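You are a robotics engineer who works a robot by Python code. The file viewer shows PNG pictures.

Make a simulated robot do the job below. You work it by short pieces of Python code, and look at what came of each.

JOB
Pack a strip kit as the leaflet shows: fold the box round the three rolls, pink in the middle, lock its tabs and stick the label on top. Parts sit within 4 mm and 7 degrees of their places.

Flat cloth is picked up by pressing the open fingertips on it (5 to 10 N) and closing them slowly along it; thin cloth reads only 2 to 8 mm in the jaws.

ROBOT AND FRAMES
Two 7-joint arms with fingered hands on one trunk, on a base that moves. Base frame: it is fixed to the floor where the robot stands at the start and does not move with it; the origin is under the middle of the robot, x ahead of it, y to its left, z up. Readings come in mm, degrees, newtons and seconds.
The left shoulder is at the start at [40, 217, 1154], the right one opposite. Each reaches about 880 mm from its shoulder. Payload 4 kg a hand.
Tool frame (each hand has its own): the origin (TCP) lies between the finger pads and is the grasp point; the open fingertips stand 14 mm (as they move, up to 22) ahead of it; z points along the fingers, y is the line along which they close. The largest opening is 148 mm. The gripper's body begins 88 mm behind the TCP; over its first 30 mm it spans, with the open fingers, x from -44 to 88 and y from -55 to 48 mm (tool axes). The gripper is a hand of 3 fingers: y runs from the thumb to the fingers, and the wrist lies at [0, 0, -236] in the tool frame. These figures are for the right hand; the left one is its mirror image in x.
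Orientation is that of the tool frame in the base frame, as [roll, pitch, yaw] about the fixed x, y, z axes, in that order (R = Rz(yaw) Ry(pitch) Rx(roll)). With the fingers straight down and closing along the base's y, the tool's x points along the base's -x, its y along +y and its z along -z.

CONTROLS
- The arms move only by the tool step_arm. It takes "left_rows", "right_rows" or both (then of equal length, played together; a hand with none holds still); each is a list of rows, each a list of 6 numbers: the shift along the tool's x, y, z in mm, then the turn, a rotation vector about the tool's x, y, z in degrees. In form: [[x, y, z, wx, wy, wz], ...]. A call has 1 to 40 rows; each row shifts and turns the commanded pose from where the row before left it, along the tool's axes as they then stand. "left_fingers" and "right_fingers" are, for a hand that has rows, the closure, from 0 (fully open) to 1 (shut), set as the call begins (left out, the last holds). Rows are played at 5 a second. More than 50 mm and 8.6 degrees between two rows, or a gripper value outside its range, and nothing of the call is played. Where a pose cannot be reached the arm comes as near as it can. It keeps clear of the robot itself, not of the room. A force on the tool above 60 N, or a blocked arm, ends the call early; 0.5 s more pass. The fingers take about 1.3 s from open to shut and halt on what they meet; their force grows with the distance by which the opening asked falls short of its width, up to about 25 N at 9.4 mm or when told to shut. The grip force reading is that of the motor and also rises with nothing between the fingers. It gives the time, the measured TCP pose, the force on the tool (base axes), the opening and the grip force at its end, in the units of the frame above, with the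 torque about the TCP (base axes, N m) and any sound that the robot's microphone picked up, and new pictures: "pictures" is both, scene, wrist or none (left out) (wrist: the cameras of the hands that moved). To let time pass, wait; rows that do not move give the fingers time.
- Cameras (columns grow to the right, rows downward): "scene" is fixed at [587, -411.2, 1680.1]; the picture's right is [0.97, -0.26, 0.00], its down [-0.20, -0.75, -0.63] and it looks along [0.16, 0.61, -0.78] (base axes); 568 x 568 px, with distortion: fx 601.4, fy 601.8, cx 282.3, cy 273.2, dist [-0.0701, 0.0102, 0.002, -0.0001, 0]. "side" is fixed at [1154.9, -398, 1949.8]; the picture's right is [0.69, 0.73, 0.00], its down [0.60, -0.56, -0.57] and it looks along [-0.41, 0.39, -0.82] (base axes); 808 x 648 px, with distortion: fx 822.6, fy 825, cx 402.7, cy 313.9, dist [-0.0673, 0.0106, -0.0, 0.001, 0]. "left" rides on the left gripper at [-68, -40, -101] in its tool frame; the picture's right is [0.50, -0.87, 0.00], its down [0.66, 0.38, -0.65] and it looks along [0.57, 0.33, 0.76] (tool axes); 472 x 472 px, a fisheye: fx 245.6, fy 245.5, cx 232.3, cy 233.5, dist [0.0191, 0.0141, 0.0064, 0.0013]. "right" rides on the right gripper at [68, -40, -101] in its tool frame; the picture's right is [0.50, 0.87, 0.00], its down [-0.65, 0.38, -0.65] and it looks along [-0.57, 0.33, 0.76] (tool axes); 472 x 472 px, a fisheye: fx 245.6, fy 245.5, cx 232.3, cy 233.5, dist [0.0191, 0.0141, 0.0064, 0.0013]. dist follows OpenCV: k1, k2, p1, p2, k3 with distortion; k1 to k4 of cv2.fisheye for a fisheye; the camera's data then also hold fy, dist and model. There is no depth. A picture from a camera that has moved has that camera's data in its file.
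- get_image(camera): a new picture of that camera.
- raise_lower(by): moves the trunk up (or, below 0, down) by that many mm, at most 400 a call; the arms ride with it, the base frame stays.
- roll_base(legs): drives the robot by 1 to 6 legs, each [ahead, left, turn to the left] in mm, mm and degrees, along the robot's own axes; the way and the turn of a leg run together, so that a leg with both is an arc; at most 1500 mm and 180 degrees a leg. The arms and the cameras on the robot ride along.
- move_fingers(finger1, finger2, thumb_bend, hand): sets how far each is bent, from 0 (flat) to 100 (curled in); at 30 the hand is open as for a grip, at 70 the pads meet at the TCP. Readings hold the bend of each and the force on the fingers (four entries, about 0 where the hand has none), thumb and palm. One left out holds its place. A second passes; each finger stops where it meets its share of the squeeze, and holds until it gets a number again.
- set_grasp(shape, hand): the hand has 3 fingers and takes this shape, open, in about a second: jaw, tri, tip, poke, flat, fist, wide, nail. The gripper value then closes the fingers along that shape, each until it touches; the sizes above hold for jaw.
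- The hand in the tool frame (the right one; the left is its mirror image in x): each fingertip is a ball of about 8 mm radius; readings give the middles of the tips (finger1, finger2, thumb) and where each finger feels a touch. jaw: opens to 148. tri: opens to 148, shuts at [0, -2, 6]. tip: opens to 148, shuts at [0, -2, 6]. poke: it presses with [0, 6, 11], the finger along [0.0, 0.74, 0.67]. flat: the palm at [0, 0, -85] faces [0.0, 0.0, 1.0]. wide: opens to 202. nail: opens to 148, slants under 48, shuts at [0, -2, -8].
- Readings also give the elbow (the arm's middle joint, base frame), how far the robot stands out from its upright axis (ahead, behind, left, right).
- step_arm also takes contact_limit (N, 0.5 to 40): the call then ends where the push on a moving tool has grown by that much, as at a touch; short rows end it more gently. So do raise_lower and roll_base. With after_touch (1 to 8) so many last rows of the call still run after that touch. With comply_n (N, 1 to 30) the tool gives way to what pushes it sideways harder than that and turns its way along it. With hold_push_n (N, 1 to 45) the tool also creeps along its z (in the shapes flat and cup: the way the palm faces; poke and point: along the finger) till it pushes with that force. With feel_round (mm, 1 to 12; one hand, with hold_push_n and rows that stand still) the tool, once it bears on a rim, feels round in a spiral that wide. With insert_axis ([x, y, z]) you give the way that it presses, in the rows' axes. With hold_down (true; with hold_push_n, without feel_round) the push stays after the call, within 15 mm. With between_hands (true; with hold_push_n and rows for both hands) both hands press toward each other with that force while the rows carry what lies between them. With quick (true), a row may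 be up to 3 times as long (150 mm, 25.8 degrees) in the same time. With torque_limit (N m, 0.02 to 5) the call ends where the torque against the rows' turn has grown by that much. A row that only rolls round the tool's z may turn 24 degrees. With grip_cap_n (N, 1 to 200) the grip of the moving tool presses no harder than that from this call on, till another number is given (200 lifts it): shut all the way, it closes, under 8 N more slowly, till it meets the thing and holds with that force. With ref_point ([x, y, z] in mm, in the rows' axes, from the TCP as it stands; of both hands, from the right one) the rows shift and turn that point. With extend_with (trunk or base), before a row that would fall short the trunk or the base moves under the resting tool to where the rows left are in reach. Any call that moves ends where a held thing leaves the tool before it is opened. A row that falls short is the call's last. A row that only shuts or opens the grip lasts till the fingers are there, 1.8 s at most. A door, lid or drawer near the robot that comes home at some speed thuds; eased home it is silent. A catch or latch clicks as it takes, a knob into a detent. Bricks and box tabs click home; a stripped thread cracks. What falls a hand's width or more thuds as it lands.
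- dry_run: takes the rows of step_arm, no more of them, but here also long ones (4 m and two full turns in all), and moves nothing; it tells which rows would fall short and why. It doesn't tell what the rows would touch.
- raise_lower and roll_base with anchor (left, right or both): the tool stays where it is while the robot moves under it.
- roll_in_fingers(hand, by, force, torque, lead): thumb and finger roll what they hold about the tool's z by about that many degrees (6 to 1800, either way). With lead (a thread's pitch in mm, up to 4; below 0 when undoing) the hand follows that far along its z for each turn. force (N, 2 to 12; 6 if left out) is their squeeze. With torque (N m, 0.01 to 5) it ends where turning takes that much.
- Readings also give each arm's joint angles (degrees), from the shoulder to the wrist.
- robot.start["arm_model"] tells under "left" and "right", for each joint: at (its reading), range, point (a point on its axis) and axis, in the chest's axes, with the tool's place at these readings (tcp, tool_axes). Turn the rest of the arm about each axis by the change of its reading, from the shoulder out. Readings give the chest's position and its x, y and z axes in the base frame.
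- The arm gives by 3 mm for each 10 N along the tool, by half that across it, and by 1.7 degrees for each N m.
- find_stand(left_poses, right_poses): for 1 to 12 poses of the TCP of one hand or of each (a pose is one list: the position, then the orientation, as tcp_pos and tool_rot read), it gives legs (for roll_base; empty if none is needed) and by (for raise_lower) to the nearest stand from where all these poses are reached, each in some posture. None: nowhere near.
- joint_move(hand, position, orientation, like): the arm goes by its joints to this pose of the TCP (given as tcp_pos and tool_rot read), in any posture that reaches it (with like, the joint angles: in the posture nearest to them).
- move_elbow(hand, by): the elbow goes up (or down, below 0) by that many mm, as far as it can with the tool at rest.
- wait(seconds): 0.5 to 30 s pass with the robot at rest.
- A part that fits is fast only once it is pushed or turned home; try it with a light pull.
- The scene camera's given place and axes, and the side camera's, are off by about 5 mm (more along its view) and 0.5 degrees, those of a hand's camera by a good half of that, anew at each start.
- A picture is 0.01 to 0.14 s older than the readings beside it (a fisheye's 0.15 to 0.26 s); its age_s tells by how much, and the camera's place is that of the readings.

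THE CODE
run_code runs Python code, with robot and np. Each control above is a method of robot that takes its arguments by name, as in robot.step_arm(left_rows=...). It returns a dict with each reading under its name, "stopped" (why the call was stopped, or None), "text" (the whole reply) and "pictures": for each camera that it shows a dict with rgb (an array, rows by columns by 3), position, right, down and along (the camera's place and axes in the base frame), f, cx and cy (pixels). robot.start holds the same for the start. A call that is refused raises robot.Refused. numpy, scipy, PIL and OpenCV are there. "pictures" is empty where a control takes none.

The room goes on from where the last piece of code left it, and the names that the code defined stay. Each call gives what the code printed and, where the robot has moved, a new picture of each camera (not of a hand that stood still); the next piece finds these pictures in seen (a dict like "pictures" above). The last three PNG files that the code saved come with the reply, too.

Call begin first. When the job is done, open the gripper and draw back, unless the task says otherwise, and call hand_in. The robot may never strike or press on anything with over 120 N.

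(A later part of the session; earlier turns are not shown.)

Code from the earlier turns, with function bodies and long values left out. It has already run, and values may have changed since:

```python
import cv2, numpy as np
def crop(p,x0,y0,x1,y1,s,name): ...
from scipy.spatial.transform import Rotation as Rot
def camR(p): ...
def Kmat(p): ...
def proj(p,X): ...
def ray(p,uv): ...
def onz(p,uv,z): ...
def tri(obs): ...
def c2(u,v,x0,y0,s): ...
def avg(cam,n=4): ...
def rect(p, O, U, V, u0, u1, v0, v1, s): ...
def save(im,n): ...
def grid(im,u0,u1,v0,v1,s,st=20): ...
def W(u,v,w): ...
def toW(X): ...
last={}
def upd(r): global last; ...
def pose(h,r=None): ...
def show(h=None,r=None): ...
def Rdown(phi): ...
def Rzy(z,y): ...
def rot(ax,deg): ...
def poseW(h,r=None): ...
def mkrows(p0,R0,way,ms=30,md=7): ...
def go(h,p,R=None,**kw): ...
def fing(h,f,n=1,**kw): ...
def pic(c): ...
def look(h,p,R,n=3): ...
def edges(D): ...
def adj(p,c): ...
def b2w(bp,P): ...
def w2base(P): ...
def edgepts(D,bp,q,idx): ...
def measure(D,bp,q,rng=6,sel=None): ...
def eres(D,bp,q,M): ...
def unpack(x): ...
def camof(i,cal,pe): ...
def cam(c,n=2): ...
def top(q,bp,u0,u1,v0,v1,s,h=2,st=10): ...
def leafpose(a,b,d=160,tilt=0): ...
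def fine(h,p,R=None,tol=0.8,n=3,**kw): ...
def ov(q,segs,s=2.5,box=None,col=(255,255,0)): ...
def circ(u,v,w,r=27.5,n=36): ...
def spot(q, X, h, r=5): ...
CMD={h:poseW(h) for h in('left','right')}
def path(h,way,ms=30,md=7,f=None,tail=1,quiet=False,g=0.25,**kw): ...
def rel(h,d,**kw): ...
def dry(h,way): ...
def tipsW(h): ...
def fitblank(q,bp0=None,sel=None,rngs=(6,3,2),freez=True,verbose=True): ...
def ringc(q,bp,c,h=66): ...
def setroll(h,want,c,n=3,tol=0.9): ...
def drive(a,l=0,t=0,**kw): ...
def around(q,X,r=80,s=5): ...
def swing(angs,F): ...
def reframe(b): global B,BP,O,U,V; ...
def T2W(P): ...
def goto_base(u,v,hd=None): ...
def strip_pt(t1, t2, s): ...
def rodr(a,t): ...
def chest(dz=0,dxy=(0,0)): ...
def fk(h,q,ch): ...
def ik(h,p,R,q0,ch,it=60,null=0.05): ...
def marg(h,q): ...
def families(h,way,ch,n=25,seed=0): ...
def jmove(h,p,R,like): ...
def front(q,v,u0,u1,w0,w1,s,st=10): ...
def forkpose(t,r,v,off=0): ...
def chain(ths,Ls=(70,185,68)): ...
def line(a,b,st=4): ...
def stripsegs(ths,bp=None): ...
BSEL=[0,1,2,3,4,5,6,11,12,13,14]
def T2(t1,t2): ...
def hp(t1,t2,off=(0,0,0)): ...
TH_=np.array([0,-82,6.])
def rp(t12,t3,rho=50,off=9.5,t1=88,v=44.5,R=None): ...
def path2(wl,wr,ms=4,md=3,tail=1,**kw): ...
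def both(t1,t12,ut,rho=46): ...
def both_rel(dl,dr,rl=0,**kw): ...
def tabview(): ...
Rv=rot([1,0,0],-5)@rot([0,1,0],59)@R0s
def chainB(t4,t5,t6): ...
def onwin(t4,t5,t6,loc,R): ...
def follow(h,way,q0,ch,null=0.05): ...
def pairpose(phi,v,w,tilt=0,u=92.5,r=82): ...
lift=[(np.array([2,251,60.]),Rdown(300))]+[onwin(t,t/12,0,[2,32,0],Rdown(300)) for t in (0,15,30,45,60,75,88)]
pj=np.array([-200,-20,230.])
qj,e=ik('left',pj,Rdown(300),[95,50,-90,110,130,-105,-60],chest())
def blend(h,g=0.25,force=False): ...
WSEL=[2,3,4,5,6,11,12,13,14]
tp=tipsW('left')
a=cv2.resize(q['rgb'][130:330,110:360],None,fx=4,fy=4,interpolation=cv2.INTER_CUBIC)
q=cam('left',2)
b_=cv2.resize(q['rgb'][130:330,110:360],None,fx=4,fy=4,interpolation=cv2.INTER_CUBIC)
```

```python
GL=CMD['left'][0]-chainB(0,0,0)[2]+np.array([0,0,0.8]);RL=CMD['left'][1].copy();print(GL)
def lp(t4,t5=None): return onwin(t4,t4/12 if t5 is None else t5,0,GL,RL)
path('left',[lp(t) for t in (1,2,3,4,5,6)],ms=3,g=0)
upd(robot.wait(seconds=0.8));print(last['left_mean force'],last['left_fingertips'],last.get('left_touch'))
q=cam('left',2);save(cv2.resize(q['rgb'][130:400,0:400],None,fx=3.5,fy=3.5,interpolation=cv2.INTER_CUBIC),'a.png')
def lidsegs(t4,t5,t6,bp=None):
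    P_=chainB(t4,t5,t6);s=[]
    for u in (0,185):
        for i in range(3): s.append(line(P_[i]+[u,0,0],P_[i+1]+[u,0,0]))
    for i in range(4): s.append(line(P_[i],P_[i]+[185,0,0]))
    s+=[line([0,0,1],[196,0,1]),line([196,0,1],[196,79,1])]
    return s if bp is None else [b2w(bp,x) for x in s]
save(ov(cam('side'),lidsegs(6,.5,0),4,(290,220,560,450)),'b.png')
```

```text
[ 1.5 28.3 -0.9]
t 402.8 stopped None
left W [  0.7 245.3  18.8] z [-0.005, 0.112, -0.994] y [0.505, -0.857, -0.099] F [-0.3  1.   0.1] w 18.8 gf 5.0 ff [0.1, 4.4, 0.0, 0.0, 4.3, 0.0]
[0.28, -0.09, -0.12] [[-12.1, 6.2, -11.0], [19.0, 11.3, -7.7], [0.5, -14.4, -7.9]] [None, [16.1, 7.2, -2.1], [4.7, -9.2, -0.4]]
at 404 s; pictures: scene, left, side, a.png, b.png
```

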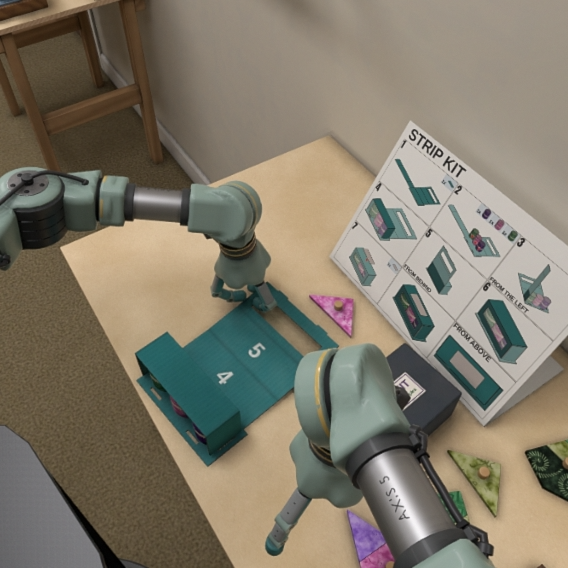

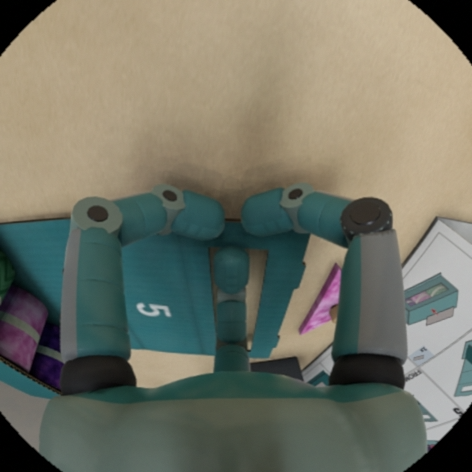

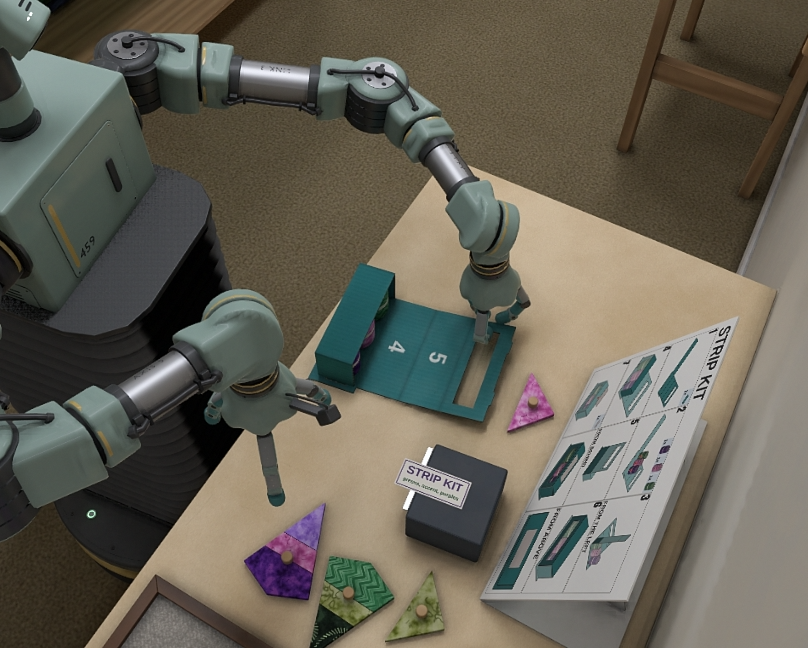

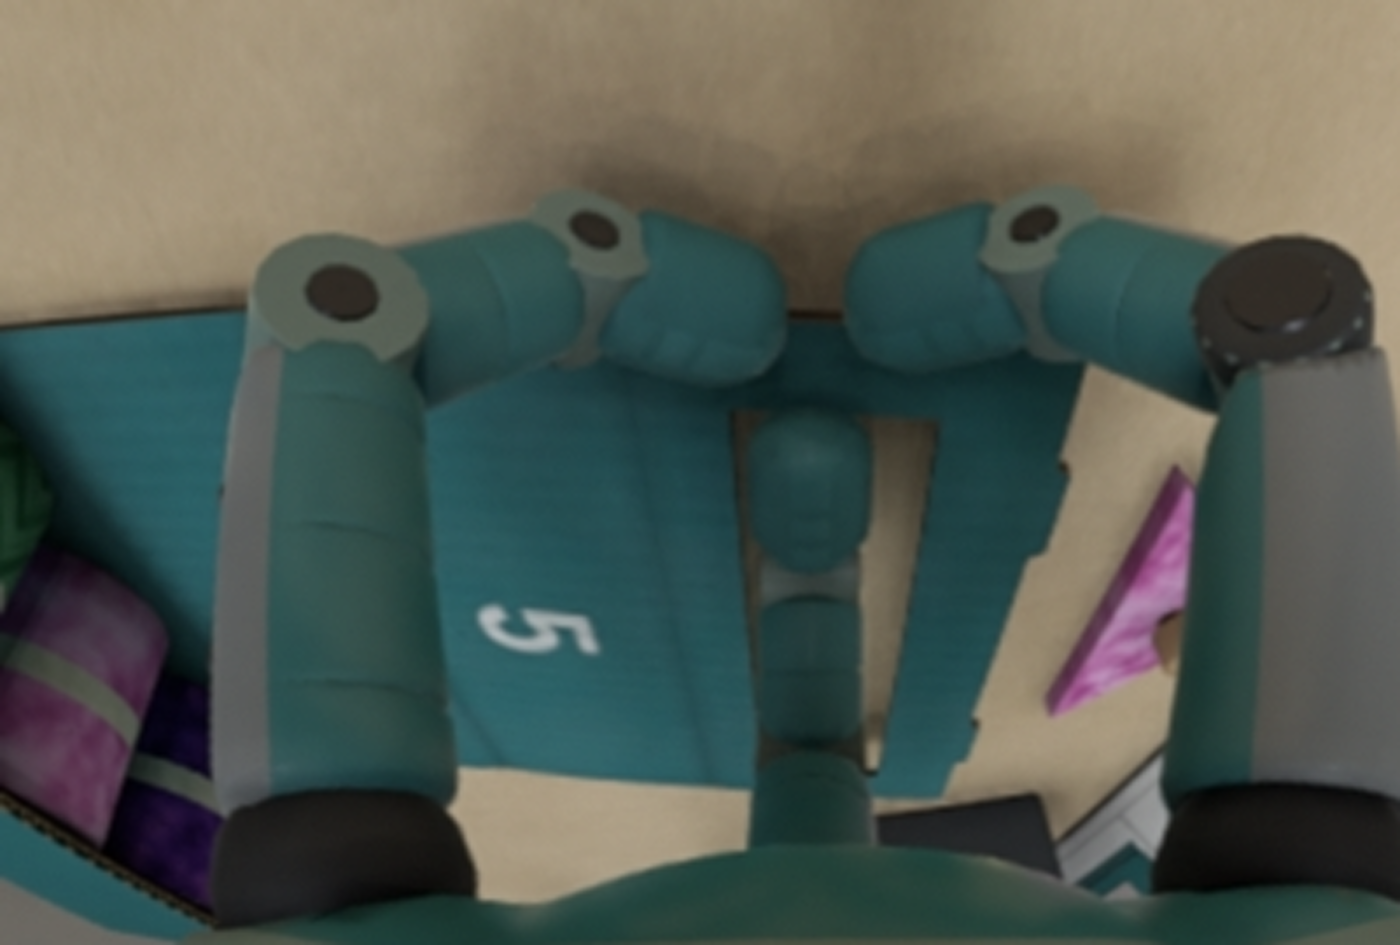

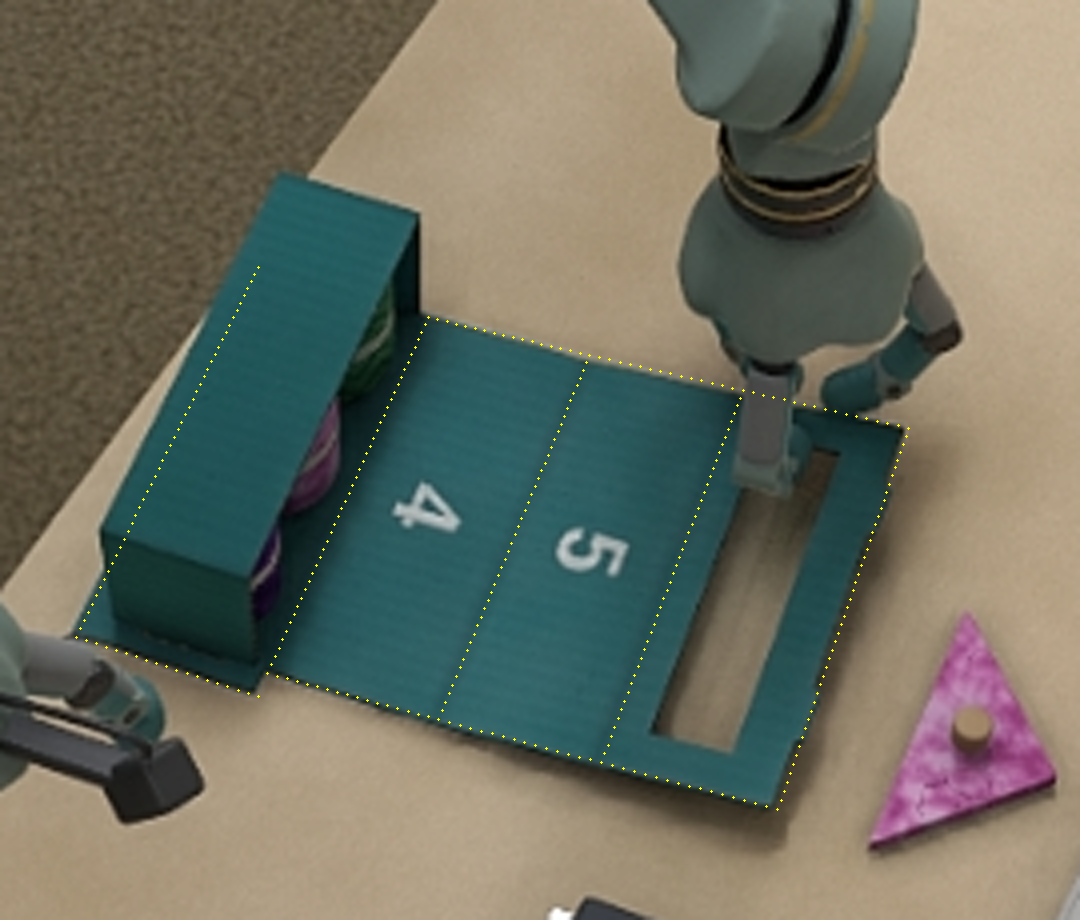

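```python
Rh=Rdown(330)
def rthumb(tip,R=None):
    R=Rh if R is None else R
    return np.array(tip,float)-R@TH_,R
path('right',[rthumb([160,48,140]),rthumb([160,48,95])],ms=20)
r=rel('right',[0,0,-22],ms=1,contact_limit=2,tail=0);print(tipsW('right')[2])
r=upd(robot.step_arm(right_rows=[[0]*6]*4,hold_push_n=3,hold_down=True));show();print(tipsW('right')[2]);blend('right',force=True)
s_=cam('side');save(ov(s_,lidsegs(6,.5,0),4,(290,220,560,450)),'b.png')
```

```text
t 406.4 stopped None
right W [232.6   6.6 101.7] z [0.002, -0.001, -1.0] y [0.867, -0.499, 0.002] F [ 1.1 -0.  -0.5] w 147.4 gf 0.1 ff [0.0, 0.0, 0.1, 0.0, 0.0, 0.0]
t 410.7 stopped stopped in row 19 (right hand): the force on the tool changed by as much as was asked; the commanded pose now lies on the row's line, as far along as the tool got
right W [229.8   6.5  83.5] z [-0.003, 0.002, -1.0] y [0.866, -0.5, -0.003] F [0.4 0.1 0.8] w 146.6 gf 0.1 ff [0.0, 0.0, 0.0, 0.0, 1.4, 0.0]
[159.1  47.2  77.6]
t 411.7 stopped None
left W [  0.3 245.   16.3] z [-0.004, 0.114, -0.993] y [0.504, -0.858, -0.101] F [-0.  -0.3 -0.3] w 18.4 gf 2.5 ff [0.0, 2.4, 0.1, 0.0, 2.1, 0.0]
right W [229.1   7.3  84. ] z [-0.005, 0.003, -1.0] y [0.867, -0.499, -0.005] F [-1.   0.1  2.9] w 147.5 gf 0.0 ff [0.0, 0.0, 0.0, 0.0, 2.5, 0.1]
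[158.3  47.9  78.2]
at 412 s; pictures: scene, right, side, b.png
```

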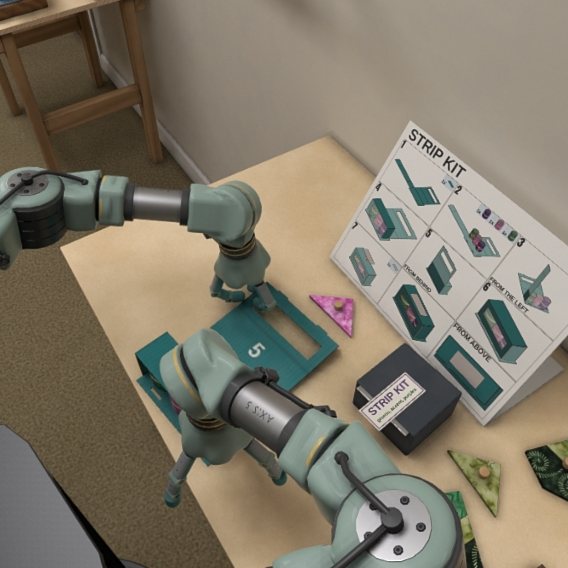

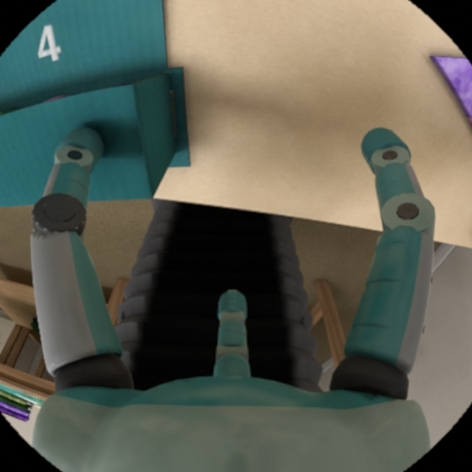

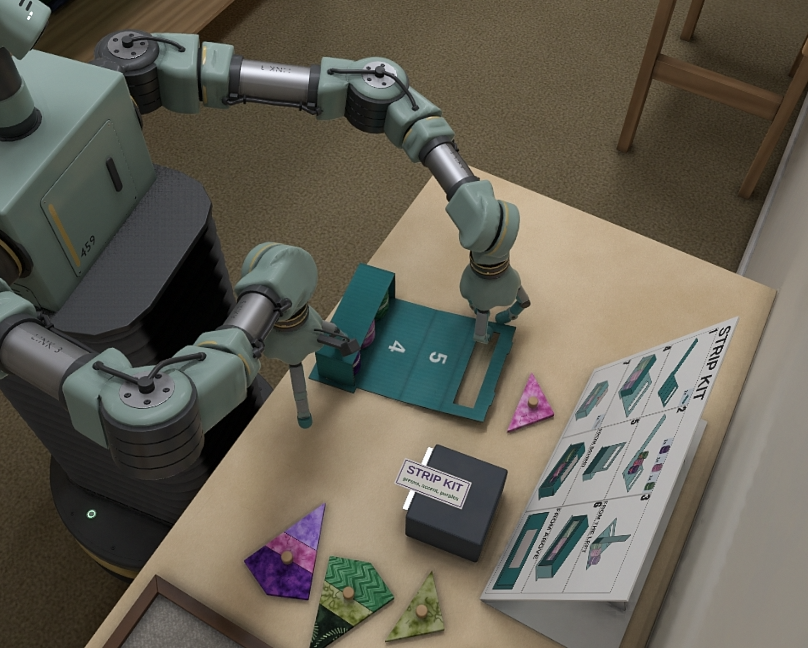

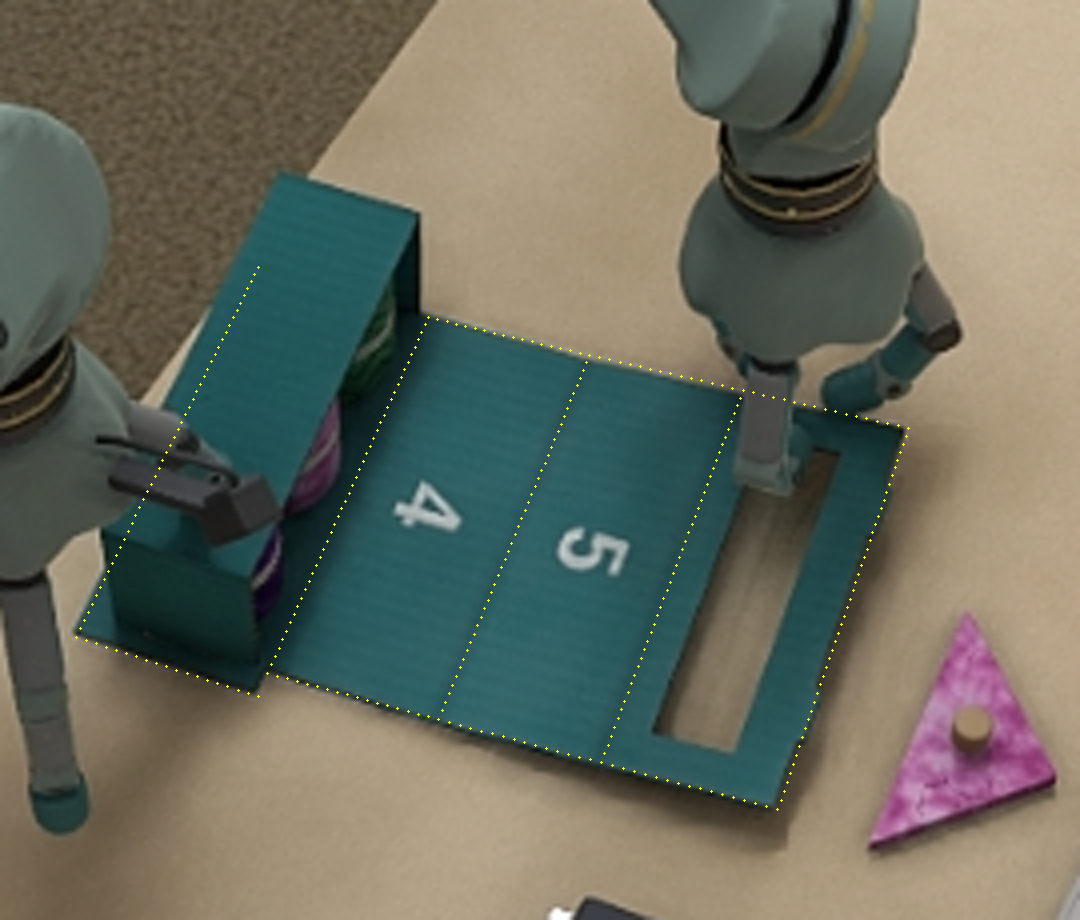

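```python
r=path('left',[lp(t) for t in range(9,46,3)],ms=10,g=0)
show();print(last['left_fingertips'],last.get('left_touch'))
s_=cam('side',1);save(ov(s_,lidsegs(45,3.75,0),4,(290,220,560,450)),'b.png')
```

```text
t 415.3 stopped None
left W [  1.3 194.7 122.6] z [-0.003, 0.752, -0.659] y [0.501, -0.569, -0.652] F [ 0.6 -0.8 -1.5] w 16.4 gf 5.2 ff [0.1, 5.8, 0.0, 0.0, 5.9, 0.1]
t 415.3 stopped None
left W [  1.3 194.7 122.6] z [-0.003, 0.752, -0.659] y [0.501, -0.569, -0.652] F [ 0.6 -0.8 -1.5] w 16.4 gf 5.2 ff [0.1, 5.8, 0.0, 0.0, 5.9, 0.1]
right W [229.8   6.9  82.8] z [-0.007, 0.006, -1.0] y [0.865, -0.502, -0.009] F [ 0.7 -0.7  3.8] w 147.1 gf 0.1 ff [0.0, 0.1, 0.1, 0.1, 3.5, 0.1]
[[-10.7, 7.1, -11.0], [18.7, 11.9, -8.1], [-0.3, -14.4, -7.5]] [None, [16.0, 8.9, 0.2], [5.6, -8.3, -1.7]]
at 415 s; pictures: scene, left, side, b.png
```

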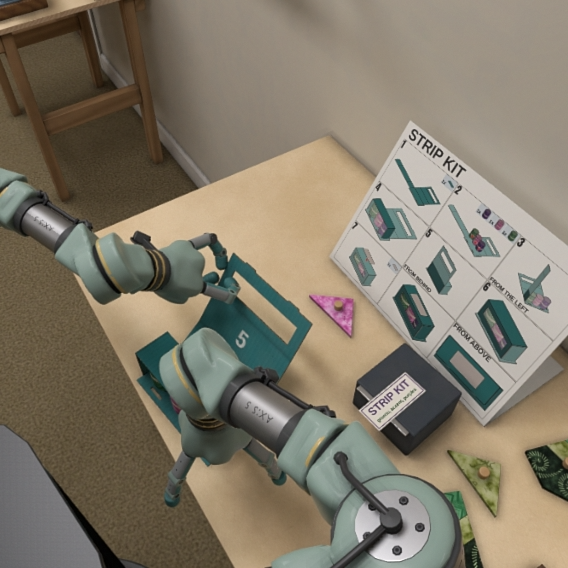

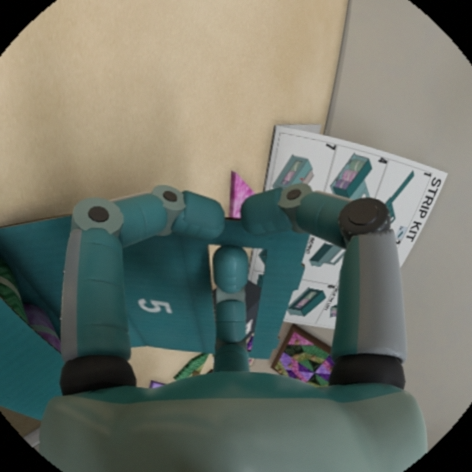

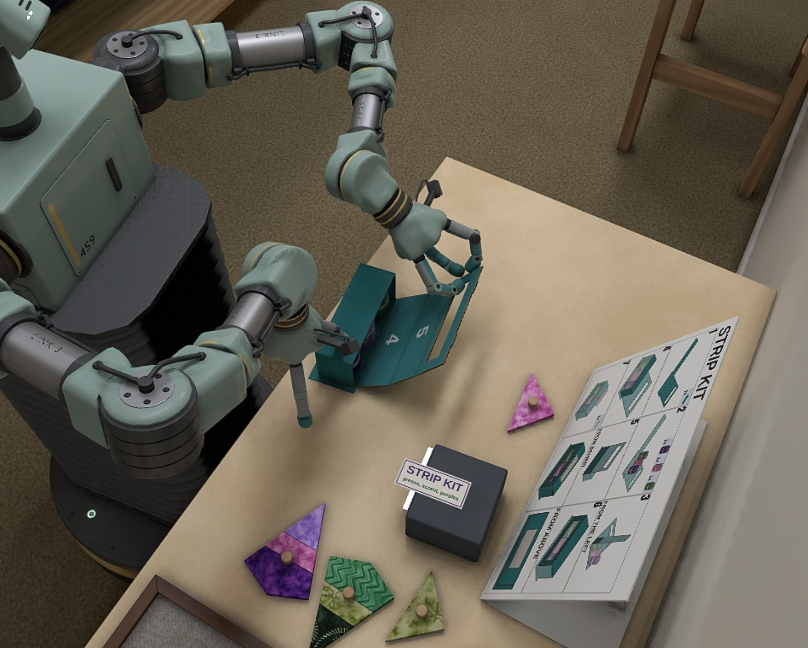

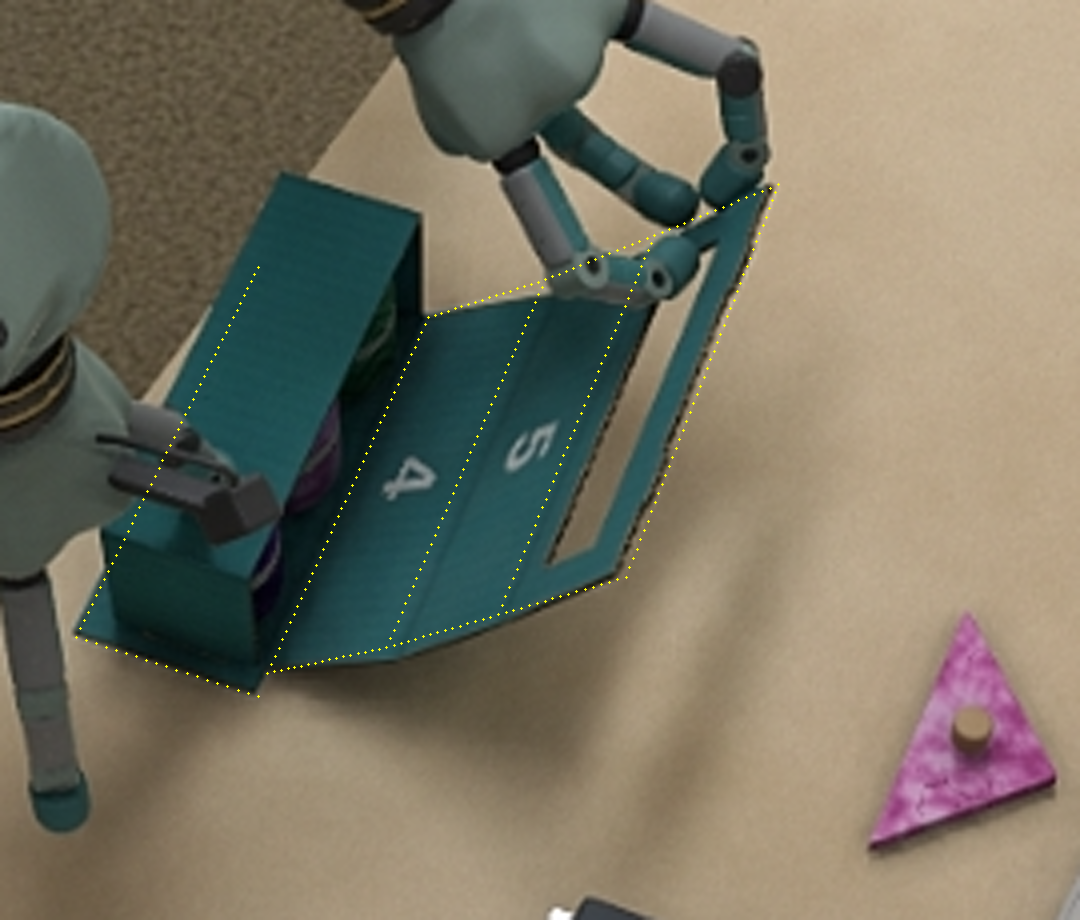

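```python
def lp2(t,lag=0):
    p,R=lp(t);cp=p+R@np.array([10,0,-1.]);R2=rot([1,0,0],-lag)@R
    return cp-R2@np.array([10,0,-1.]),R2
w1=[lp2(t,(t-45)/8) for t in range(48,79,3)];w2=[lp2(t,(t-45)/8) for t in (81,84,87,90,93)]
d=dry('left',w1+w2);print(d)
if 'every' in dry('left',w1):
    r=path('left',w1,ms=10,g=0)
show();print(last['left_fingertips'],last.get('left_touch'),last['left_joint angles'])
s_=cam('side',1);save(ov(s_,lidsegs(72,16,0),4,(290,180,560,450)),'b.png')
```

```text
left hand would fall short: row 12, 13 (row 12: joint 4 at its end (1 is at the shoulder); short by 10.0 mm and 2.0 degrees; another posture of the arm reaches the last pose; with extend_with the robot looks for a place from which the rows are in reach)
t 418.2 stopped None
left W [  3.4 102.1 165.8] z [-0.005, 0.986, -0.165] y [0.498, -0.14, -0.855] F [-1.2  0.6  0.7] w 17.2 gf 5.6 ff [0.0, 4.5, 0.0, 0.0, 6.1, 0.1]
t 418.2 stopped None
left W [  3.4 102.1 165.8] z [-0.005, 0.986, -0.165] y [0.498, -0.14, -0.855] F [-1.2  0.6  0.7] w 17.2 gf 5.6 ff [0.0, 4.5, 0.0, 0.0, 6.1, 0.1]
right W [229.5   6.8  84.8] z [-0.007, 0.006, -1.0] y [0.865, -0.502, -0.009] F [ 0.8 -0.4  4. ] w 147.6 gf 0.0 ff [0.0, 0.1, 0.0, 0.0, 4.0, 0.0]
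[[-10.7, 7.1, -11.0], [18.7, 10.7, -8.0], [0.1, -14.7, -8.2]] [None, [16.4, 7.7, 1.1], [4.7, -8.7, -0.6]] [65.5, 49.2, -100.6, 144.4, 18.1, -120.7, -14.2]
at 418 s; pictures: scene, left, side, b.png
```

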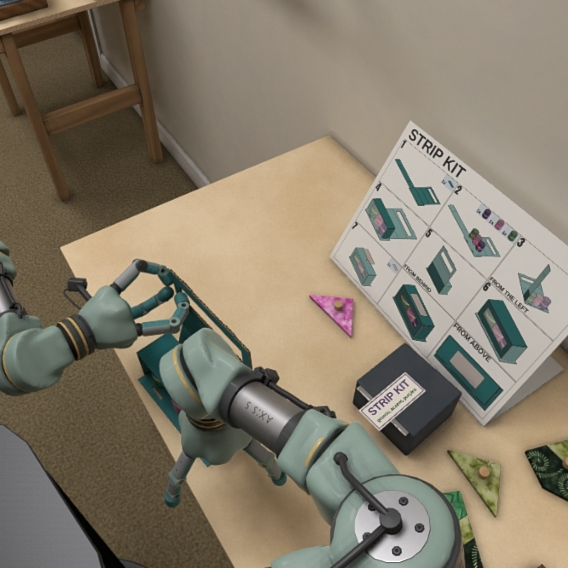

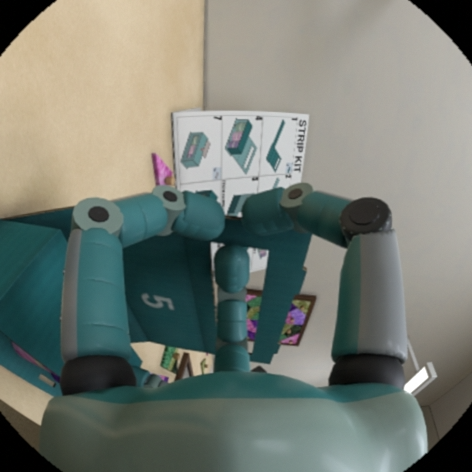

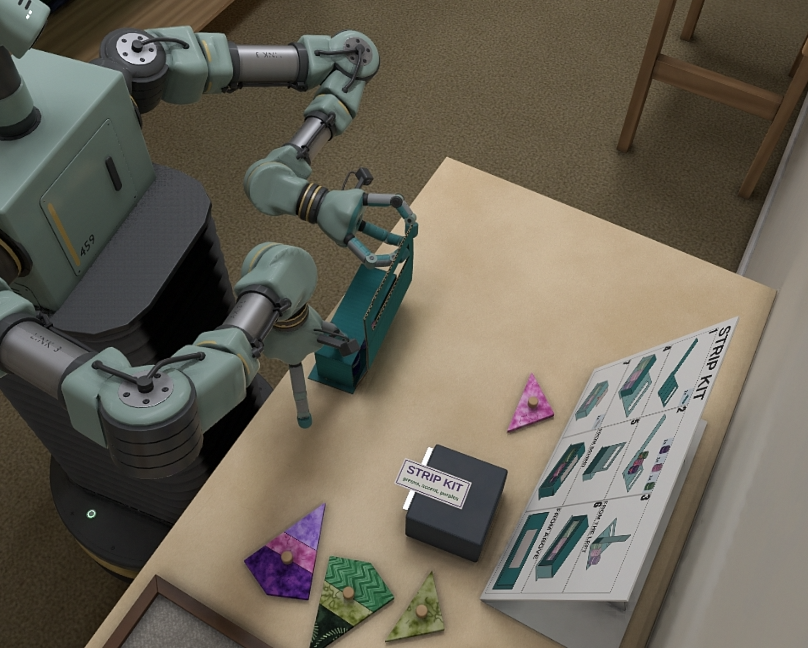

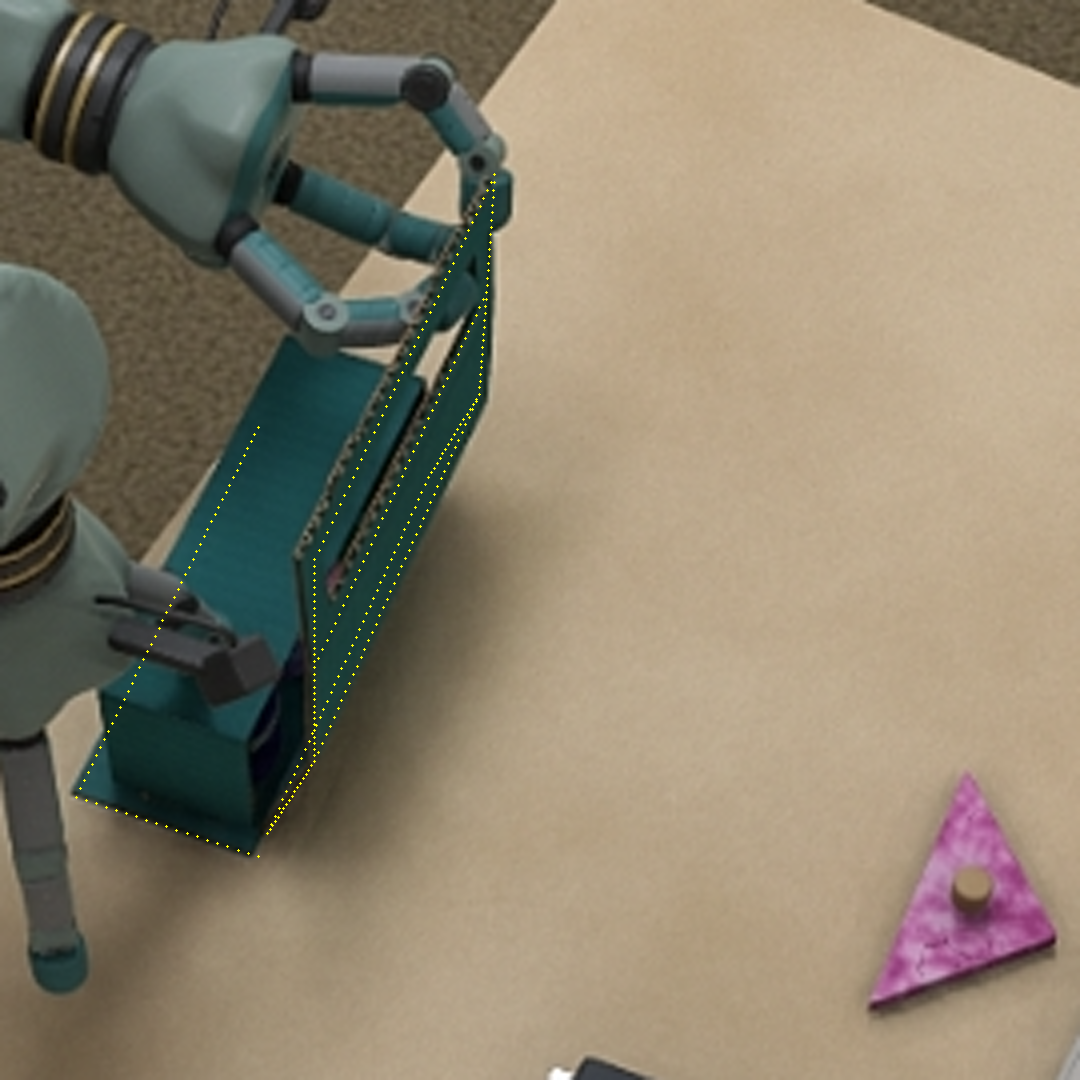

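```python
r=upd(robot.raise_lower(by=45,anchor='both'));show()
print([l for l in r['text'].split('\n') if not l.startswith(('left_','right_'))],last['left_joint angles'])
print(CMD['left'][0],dry('left',w2))
```

```text
t 419.6 stopped None
left W [  3.7 103.2 165.3] z [-0.003, 0.986, -0.167] y [0.501, -0.143, -0.853] F [-2.3  1.   1.4] w 17.4 gf 4.7 ff [0.0, 4.5, 0.0, 0.0, 6.5, 0.0]
right W [229.    6.4  83.8] z [-0.008, 0.007, -1.0] y [0.865, -0.502, -0.01] F [ 2.1 -0.4  4.8] w 147.6 gf 0.0 ff [0.1, 0.0, 0.0, 0.1, 4.9, 0.0]
['time: 419.6', 'trunk travel left (down, up): [-368.0, 138.0]', 'robot x, y, heading: [213.8, -237.7, 26.8]', 'stands out: [513.0, 276.0, 541.0, 356.0]', 'chest position: [219.1, -235.1, 1194.1]', 'chest axes: [[0.895, 0.4461, -0.0037], [-0.4461, 0.895, -0.0009], [0.0029, 0.0025, 1.0]]'] [62.3, 48.2, -105.5, 139.0, 10.0, -117.5, -11.4]
[  1.5 103.4 168. ] every row is in reach
at 420 s; pictures: scene, side
```

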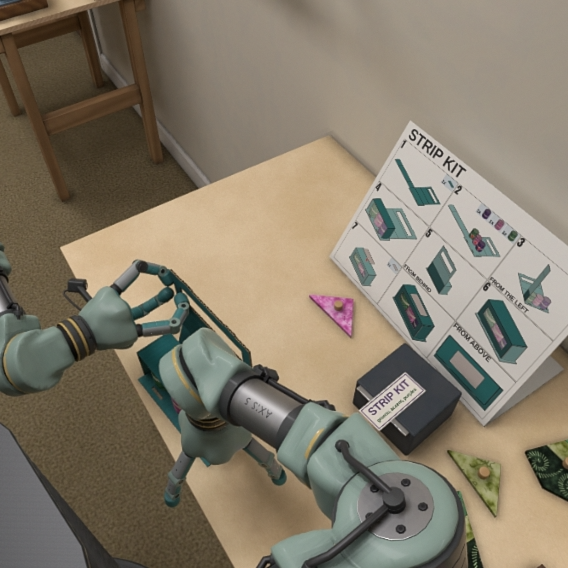

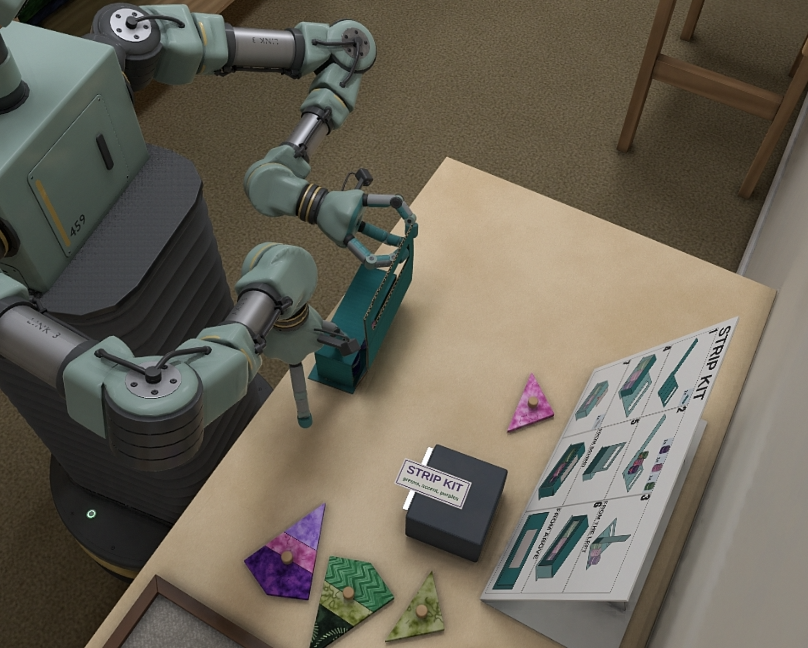

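```python
def lp3(t,lag):
    p,R=lp2(t,lag);return p+np.array([-1.2,0,0]),R
r=path('left',[lp3(81,4.5),lp3(84,5)],ms=6,g=0)
s0_=cam('side',1)
path('right',[(CMD['right'][0]+[0,0,5],None),(CMD['right'][0]+[60,-5,12],None)],ms=5)
show('left');s_=cam('side',1);q=cam('right',1)
save(np.hstack([ov(s0_,lidsegs(80,17,0),4,(290,180,440,420)),ov(s_,lidsegs(80,17,0),4,(290,180,440,420))]),'b.png')
```

```text
t 420.9 stopped None
left W [  3.6  84.1 168.4] z [-0.005, 0.998, -0.07] y [0.498, -0.058, -0.865] F [-2.2  0.3 -0.1] w 17.7 gf 5.1 ff [0.1, 5.4, 0.0, 0.0, 7.6, 0.1]
t 424.0 stopped None
right W [291.2   1.5  96.2] z [0.002, 0.003, -1.0] y [0.867, -0.499, -0.0] F [-0.2 -0.1 -0.2] w 146.7 gf 0.1 ff [0.1, 0.0, 0.0, 0.1, 0.0, 0.0]
t 424.0 stopped None
left W [  4.3  84.3 168.5] z [-0.005, 0.998, -0.07] y [0.498, -0.058, -0.865] F [-0.6 -0.3 -0.4] w 17.6 gf 5.0 ff [0.0, 5.8, 0.0, 0.0, 6.6, 0.1]
at 424 s; pictures: scene, right, left, side, b.png
```

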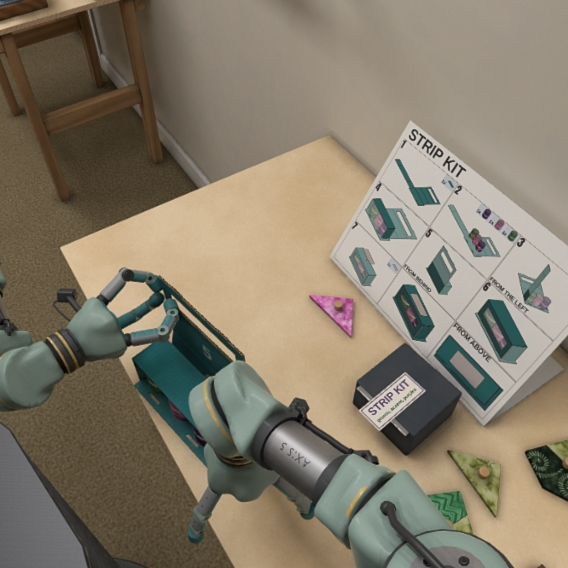

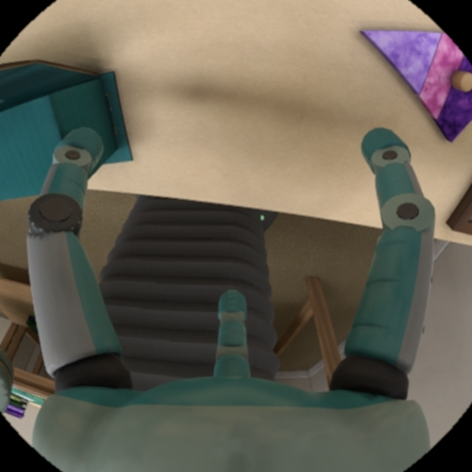

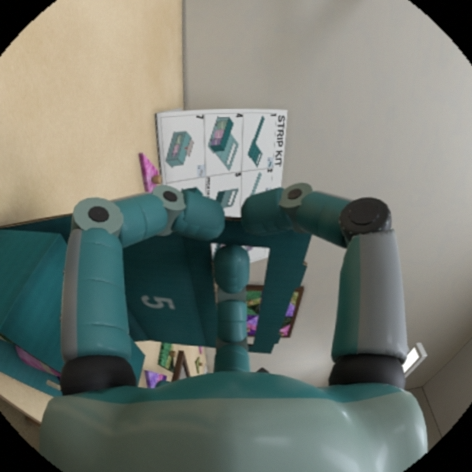

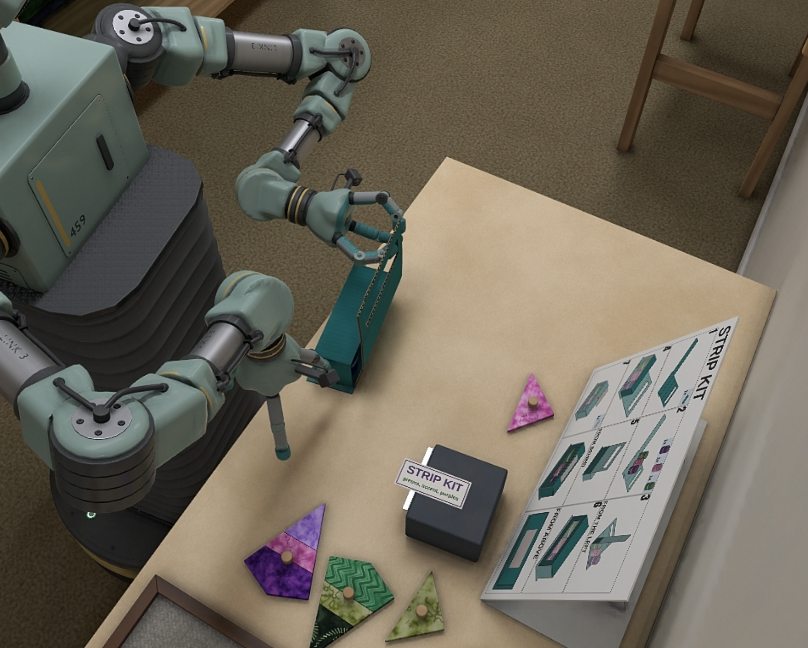

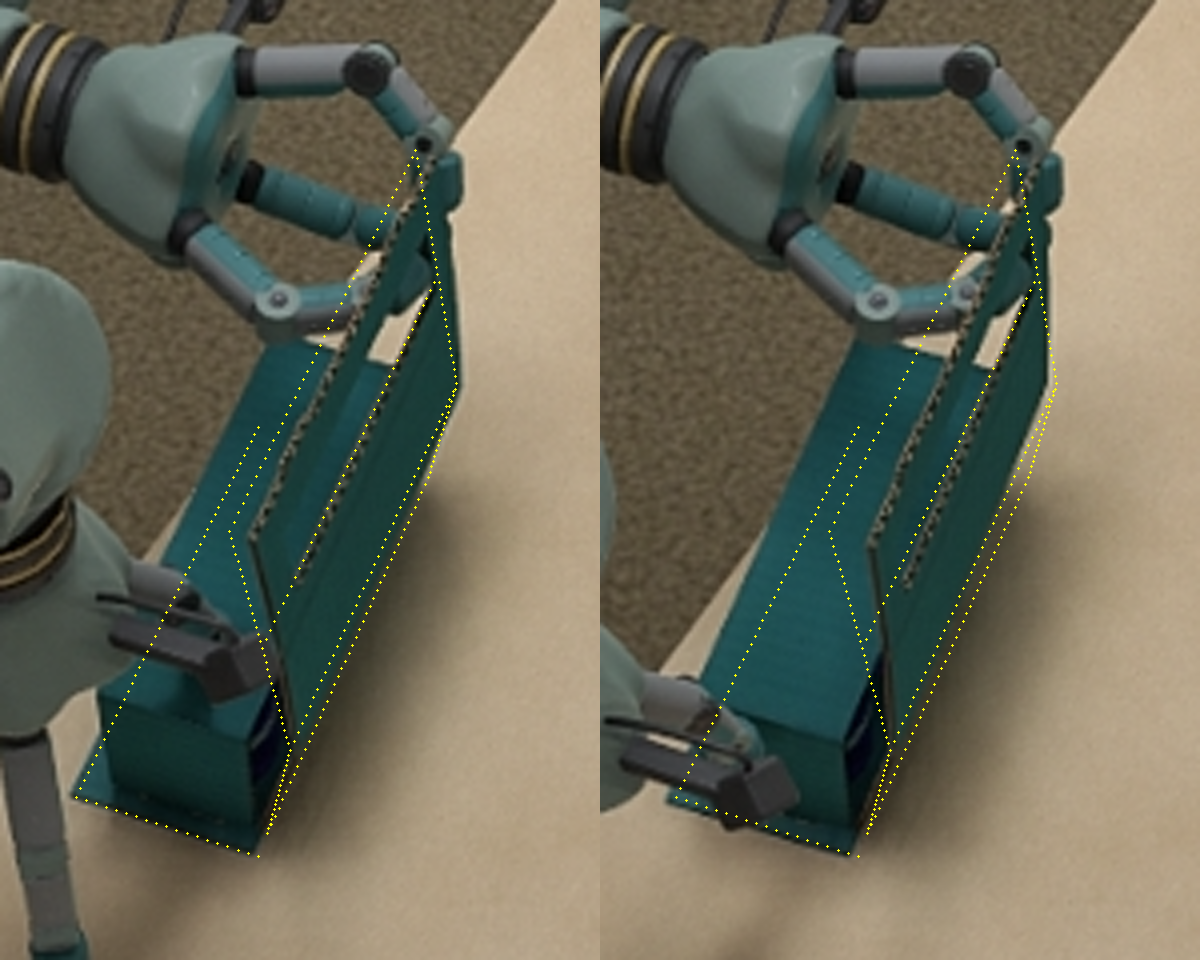

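```python
def sleevesegs(bp,h=72):
    s=[line([-1.3,13.3,h],[186.3,13.3,h]),line([-1.3,75.6,h],[186.3,75.6,h]),line([-1.3,13.3,h],[-1.3,75.6,h]),line([186.3,13.3,h],[186.3,75.6,h]),line([186.3,13.3,h],[186.3,13.3,3]),line([186.3,75.6,h],[186.3,75.6,3]),line([0,0,2],[196,0,2]),line([196,0,2],[196,79,2])]
    return [b2w(bp,x) for x in s]
c_=cam('scene');s_=cam('side');q=cam('right')
b=fitblank([c_,s_,q],[2,-6,1.5,-0.2],sel=[0,1],rngs=(6,3,2),freez=False)
save(np.hstack([ov(c_,sleevesegs(b),6,(120,300,240,480)),ov(q,sleevesegs(b),6,(0,40,150,220))]),'a.png')
```

```text
blank [7.61, -9.04, 2.01, -0.2] n [23, 3, 15] rms 0.49
at 424 s; pictures: a.png
```

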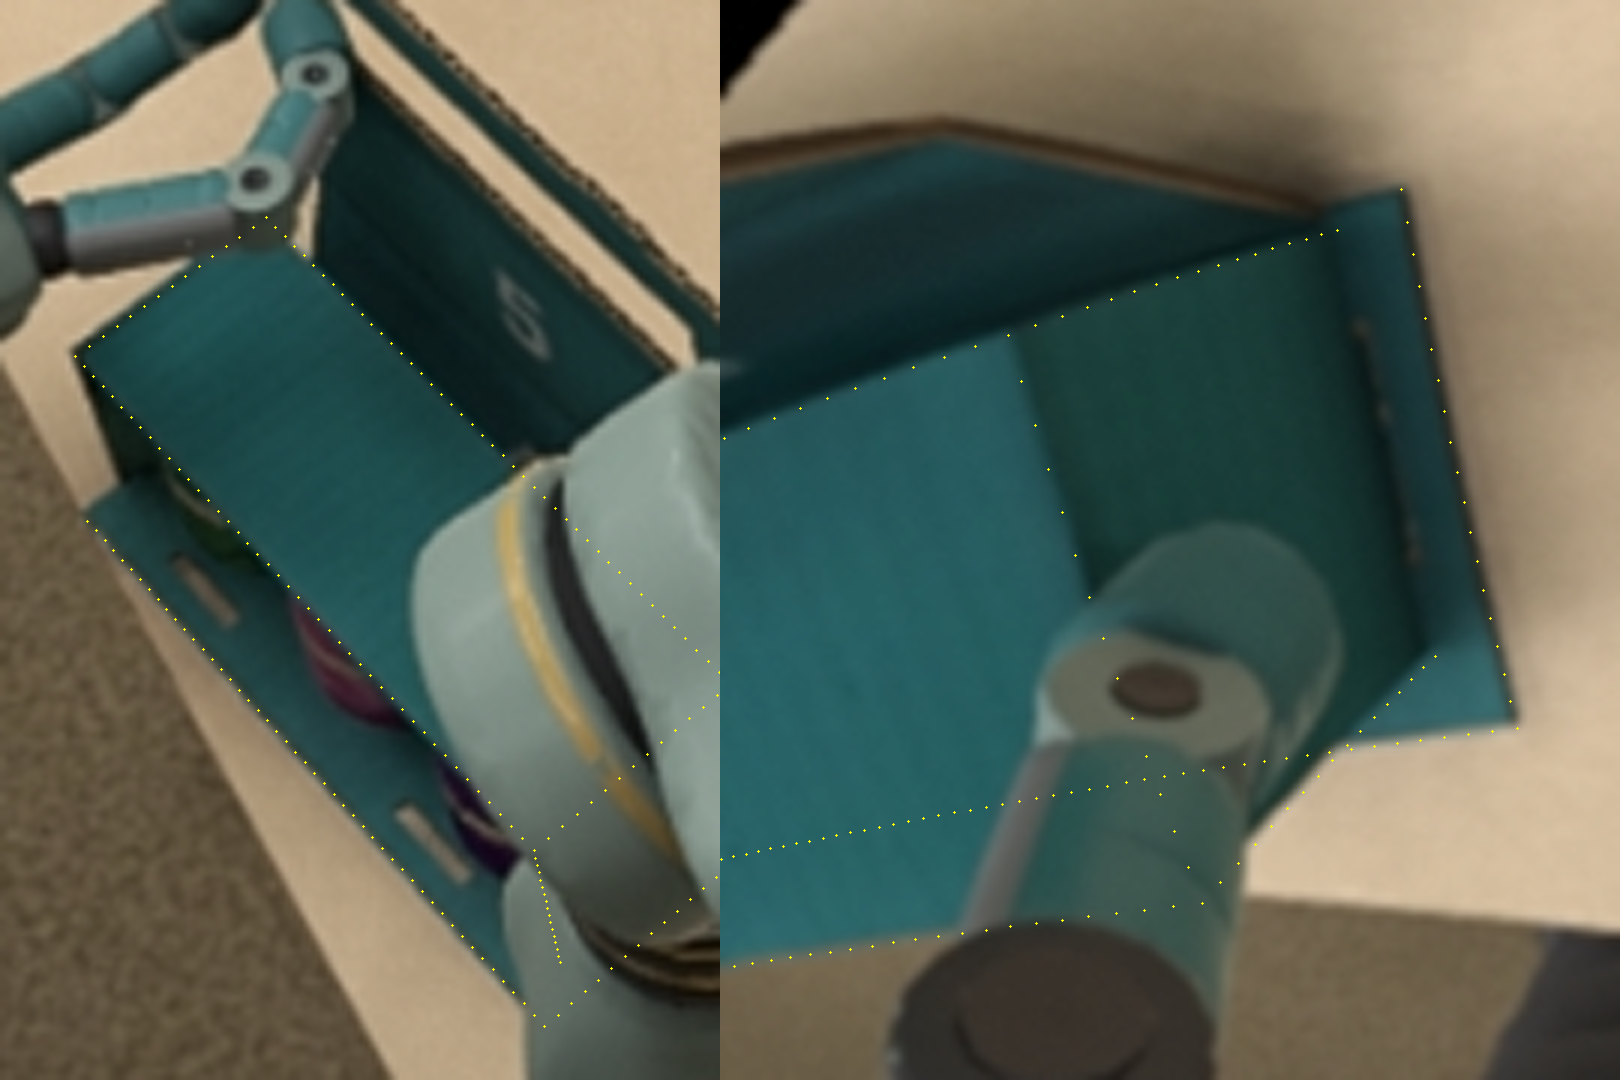

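```python
reframe([6.5,-8.5,2.0,0])
F2=np.array([-71,41,6.]);Rb_=Rdown(295)
def rback(u,v,w): return np.array([u,v,w],float)-Rb_@F2,Rb_
wr=[([330,10,150],Rdown(320)),([295,160,150],Rb_),([200,195,150],Rb_),rback(105,125,60)]
d=dry('right',wr+[rback(105,90,60)]);print(d)
if 'every' in d:
    path('right',wr,ms=22);upd(robot.wait(seconds=0.6));print(tipsW('right'));show('left')
    q=cam('right');s_=cam('side')
    save(np.hstack([ov(q,lidsegs(82,14,0),2),ov(s_,lidsegs(82,14,0),3.5,(290,180,500,450))[:944]]),'a.png')
```

```text
every row is in reach
t 429.4 stopped None
right W [154.1 191.1  64.5] z [-0.0, -0.004, -1.0] y [0.424, -0.906, 0.003] F [0.8 0.1 0.8] w 146.7 gf 0.0 ff [0.0, 0.0, 0.0, 0.0, 0.0, 0.0]
[[235.9 183.5  59. ]
 [107.4 123.   58.9]
 [119.3 264.8  58. ]]
t 430.0 stopped None
left W [  0.8  92.9 168.4] z [0.03, 0.997, -0.07] y [0.498, -0.075, -0.864] F [-0.8  1.4  0.7] w 17.6 gf 5.3 ff [0.0, 5.9, 0.0, 0.1, 6.1, 0.0]
at 430 s; pictures: scene, right, side, a.png
```

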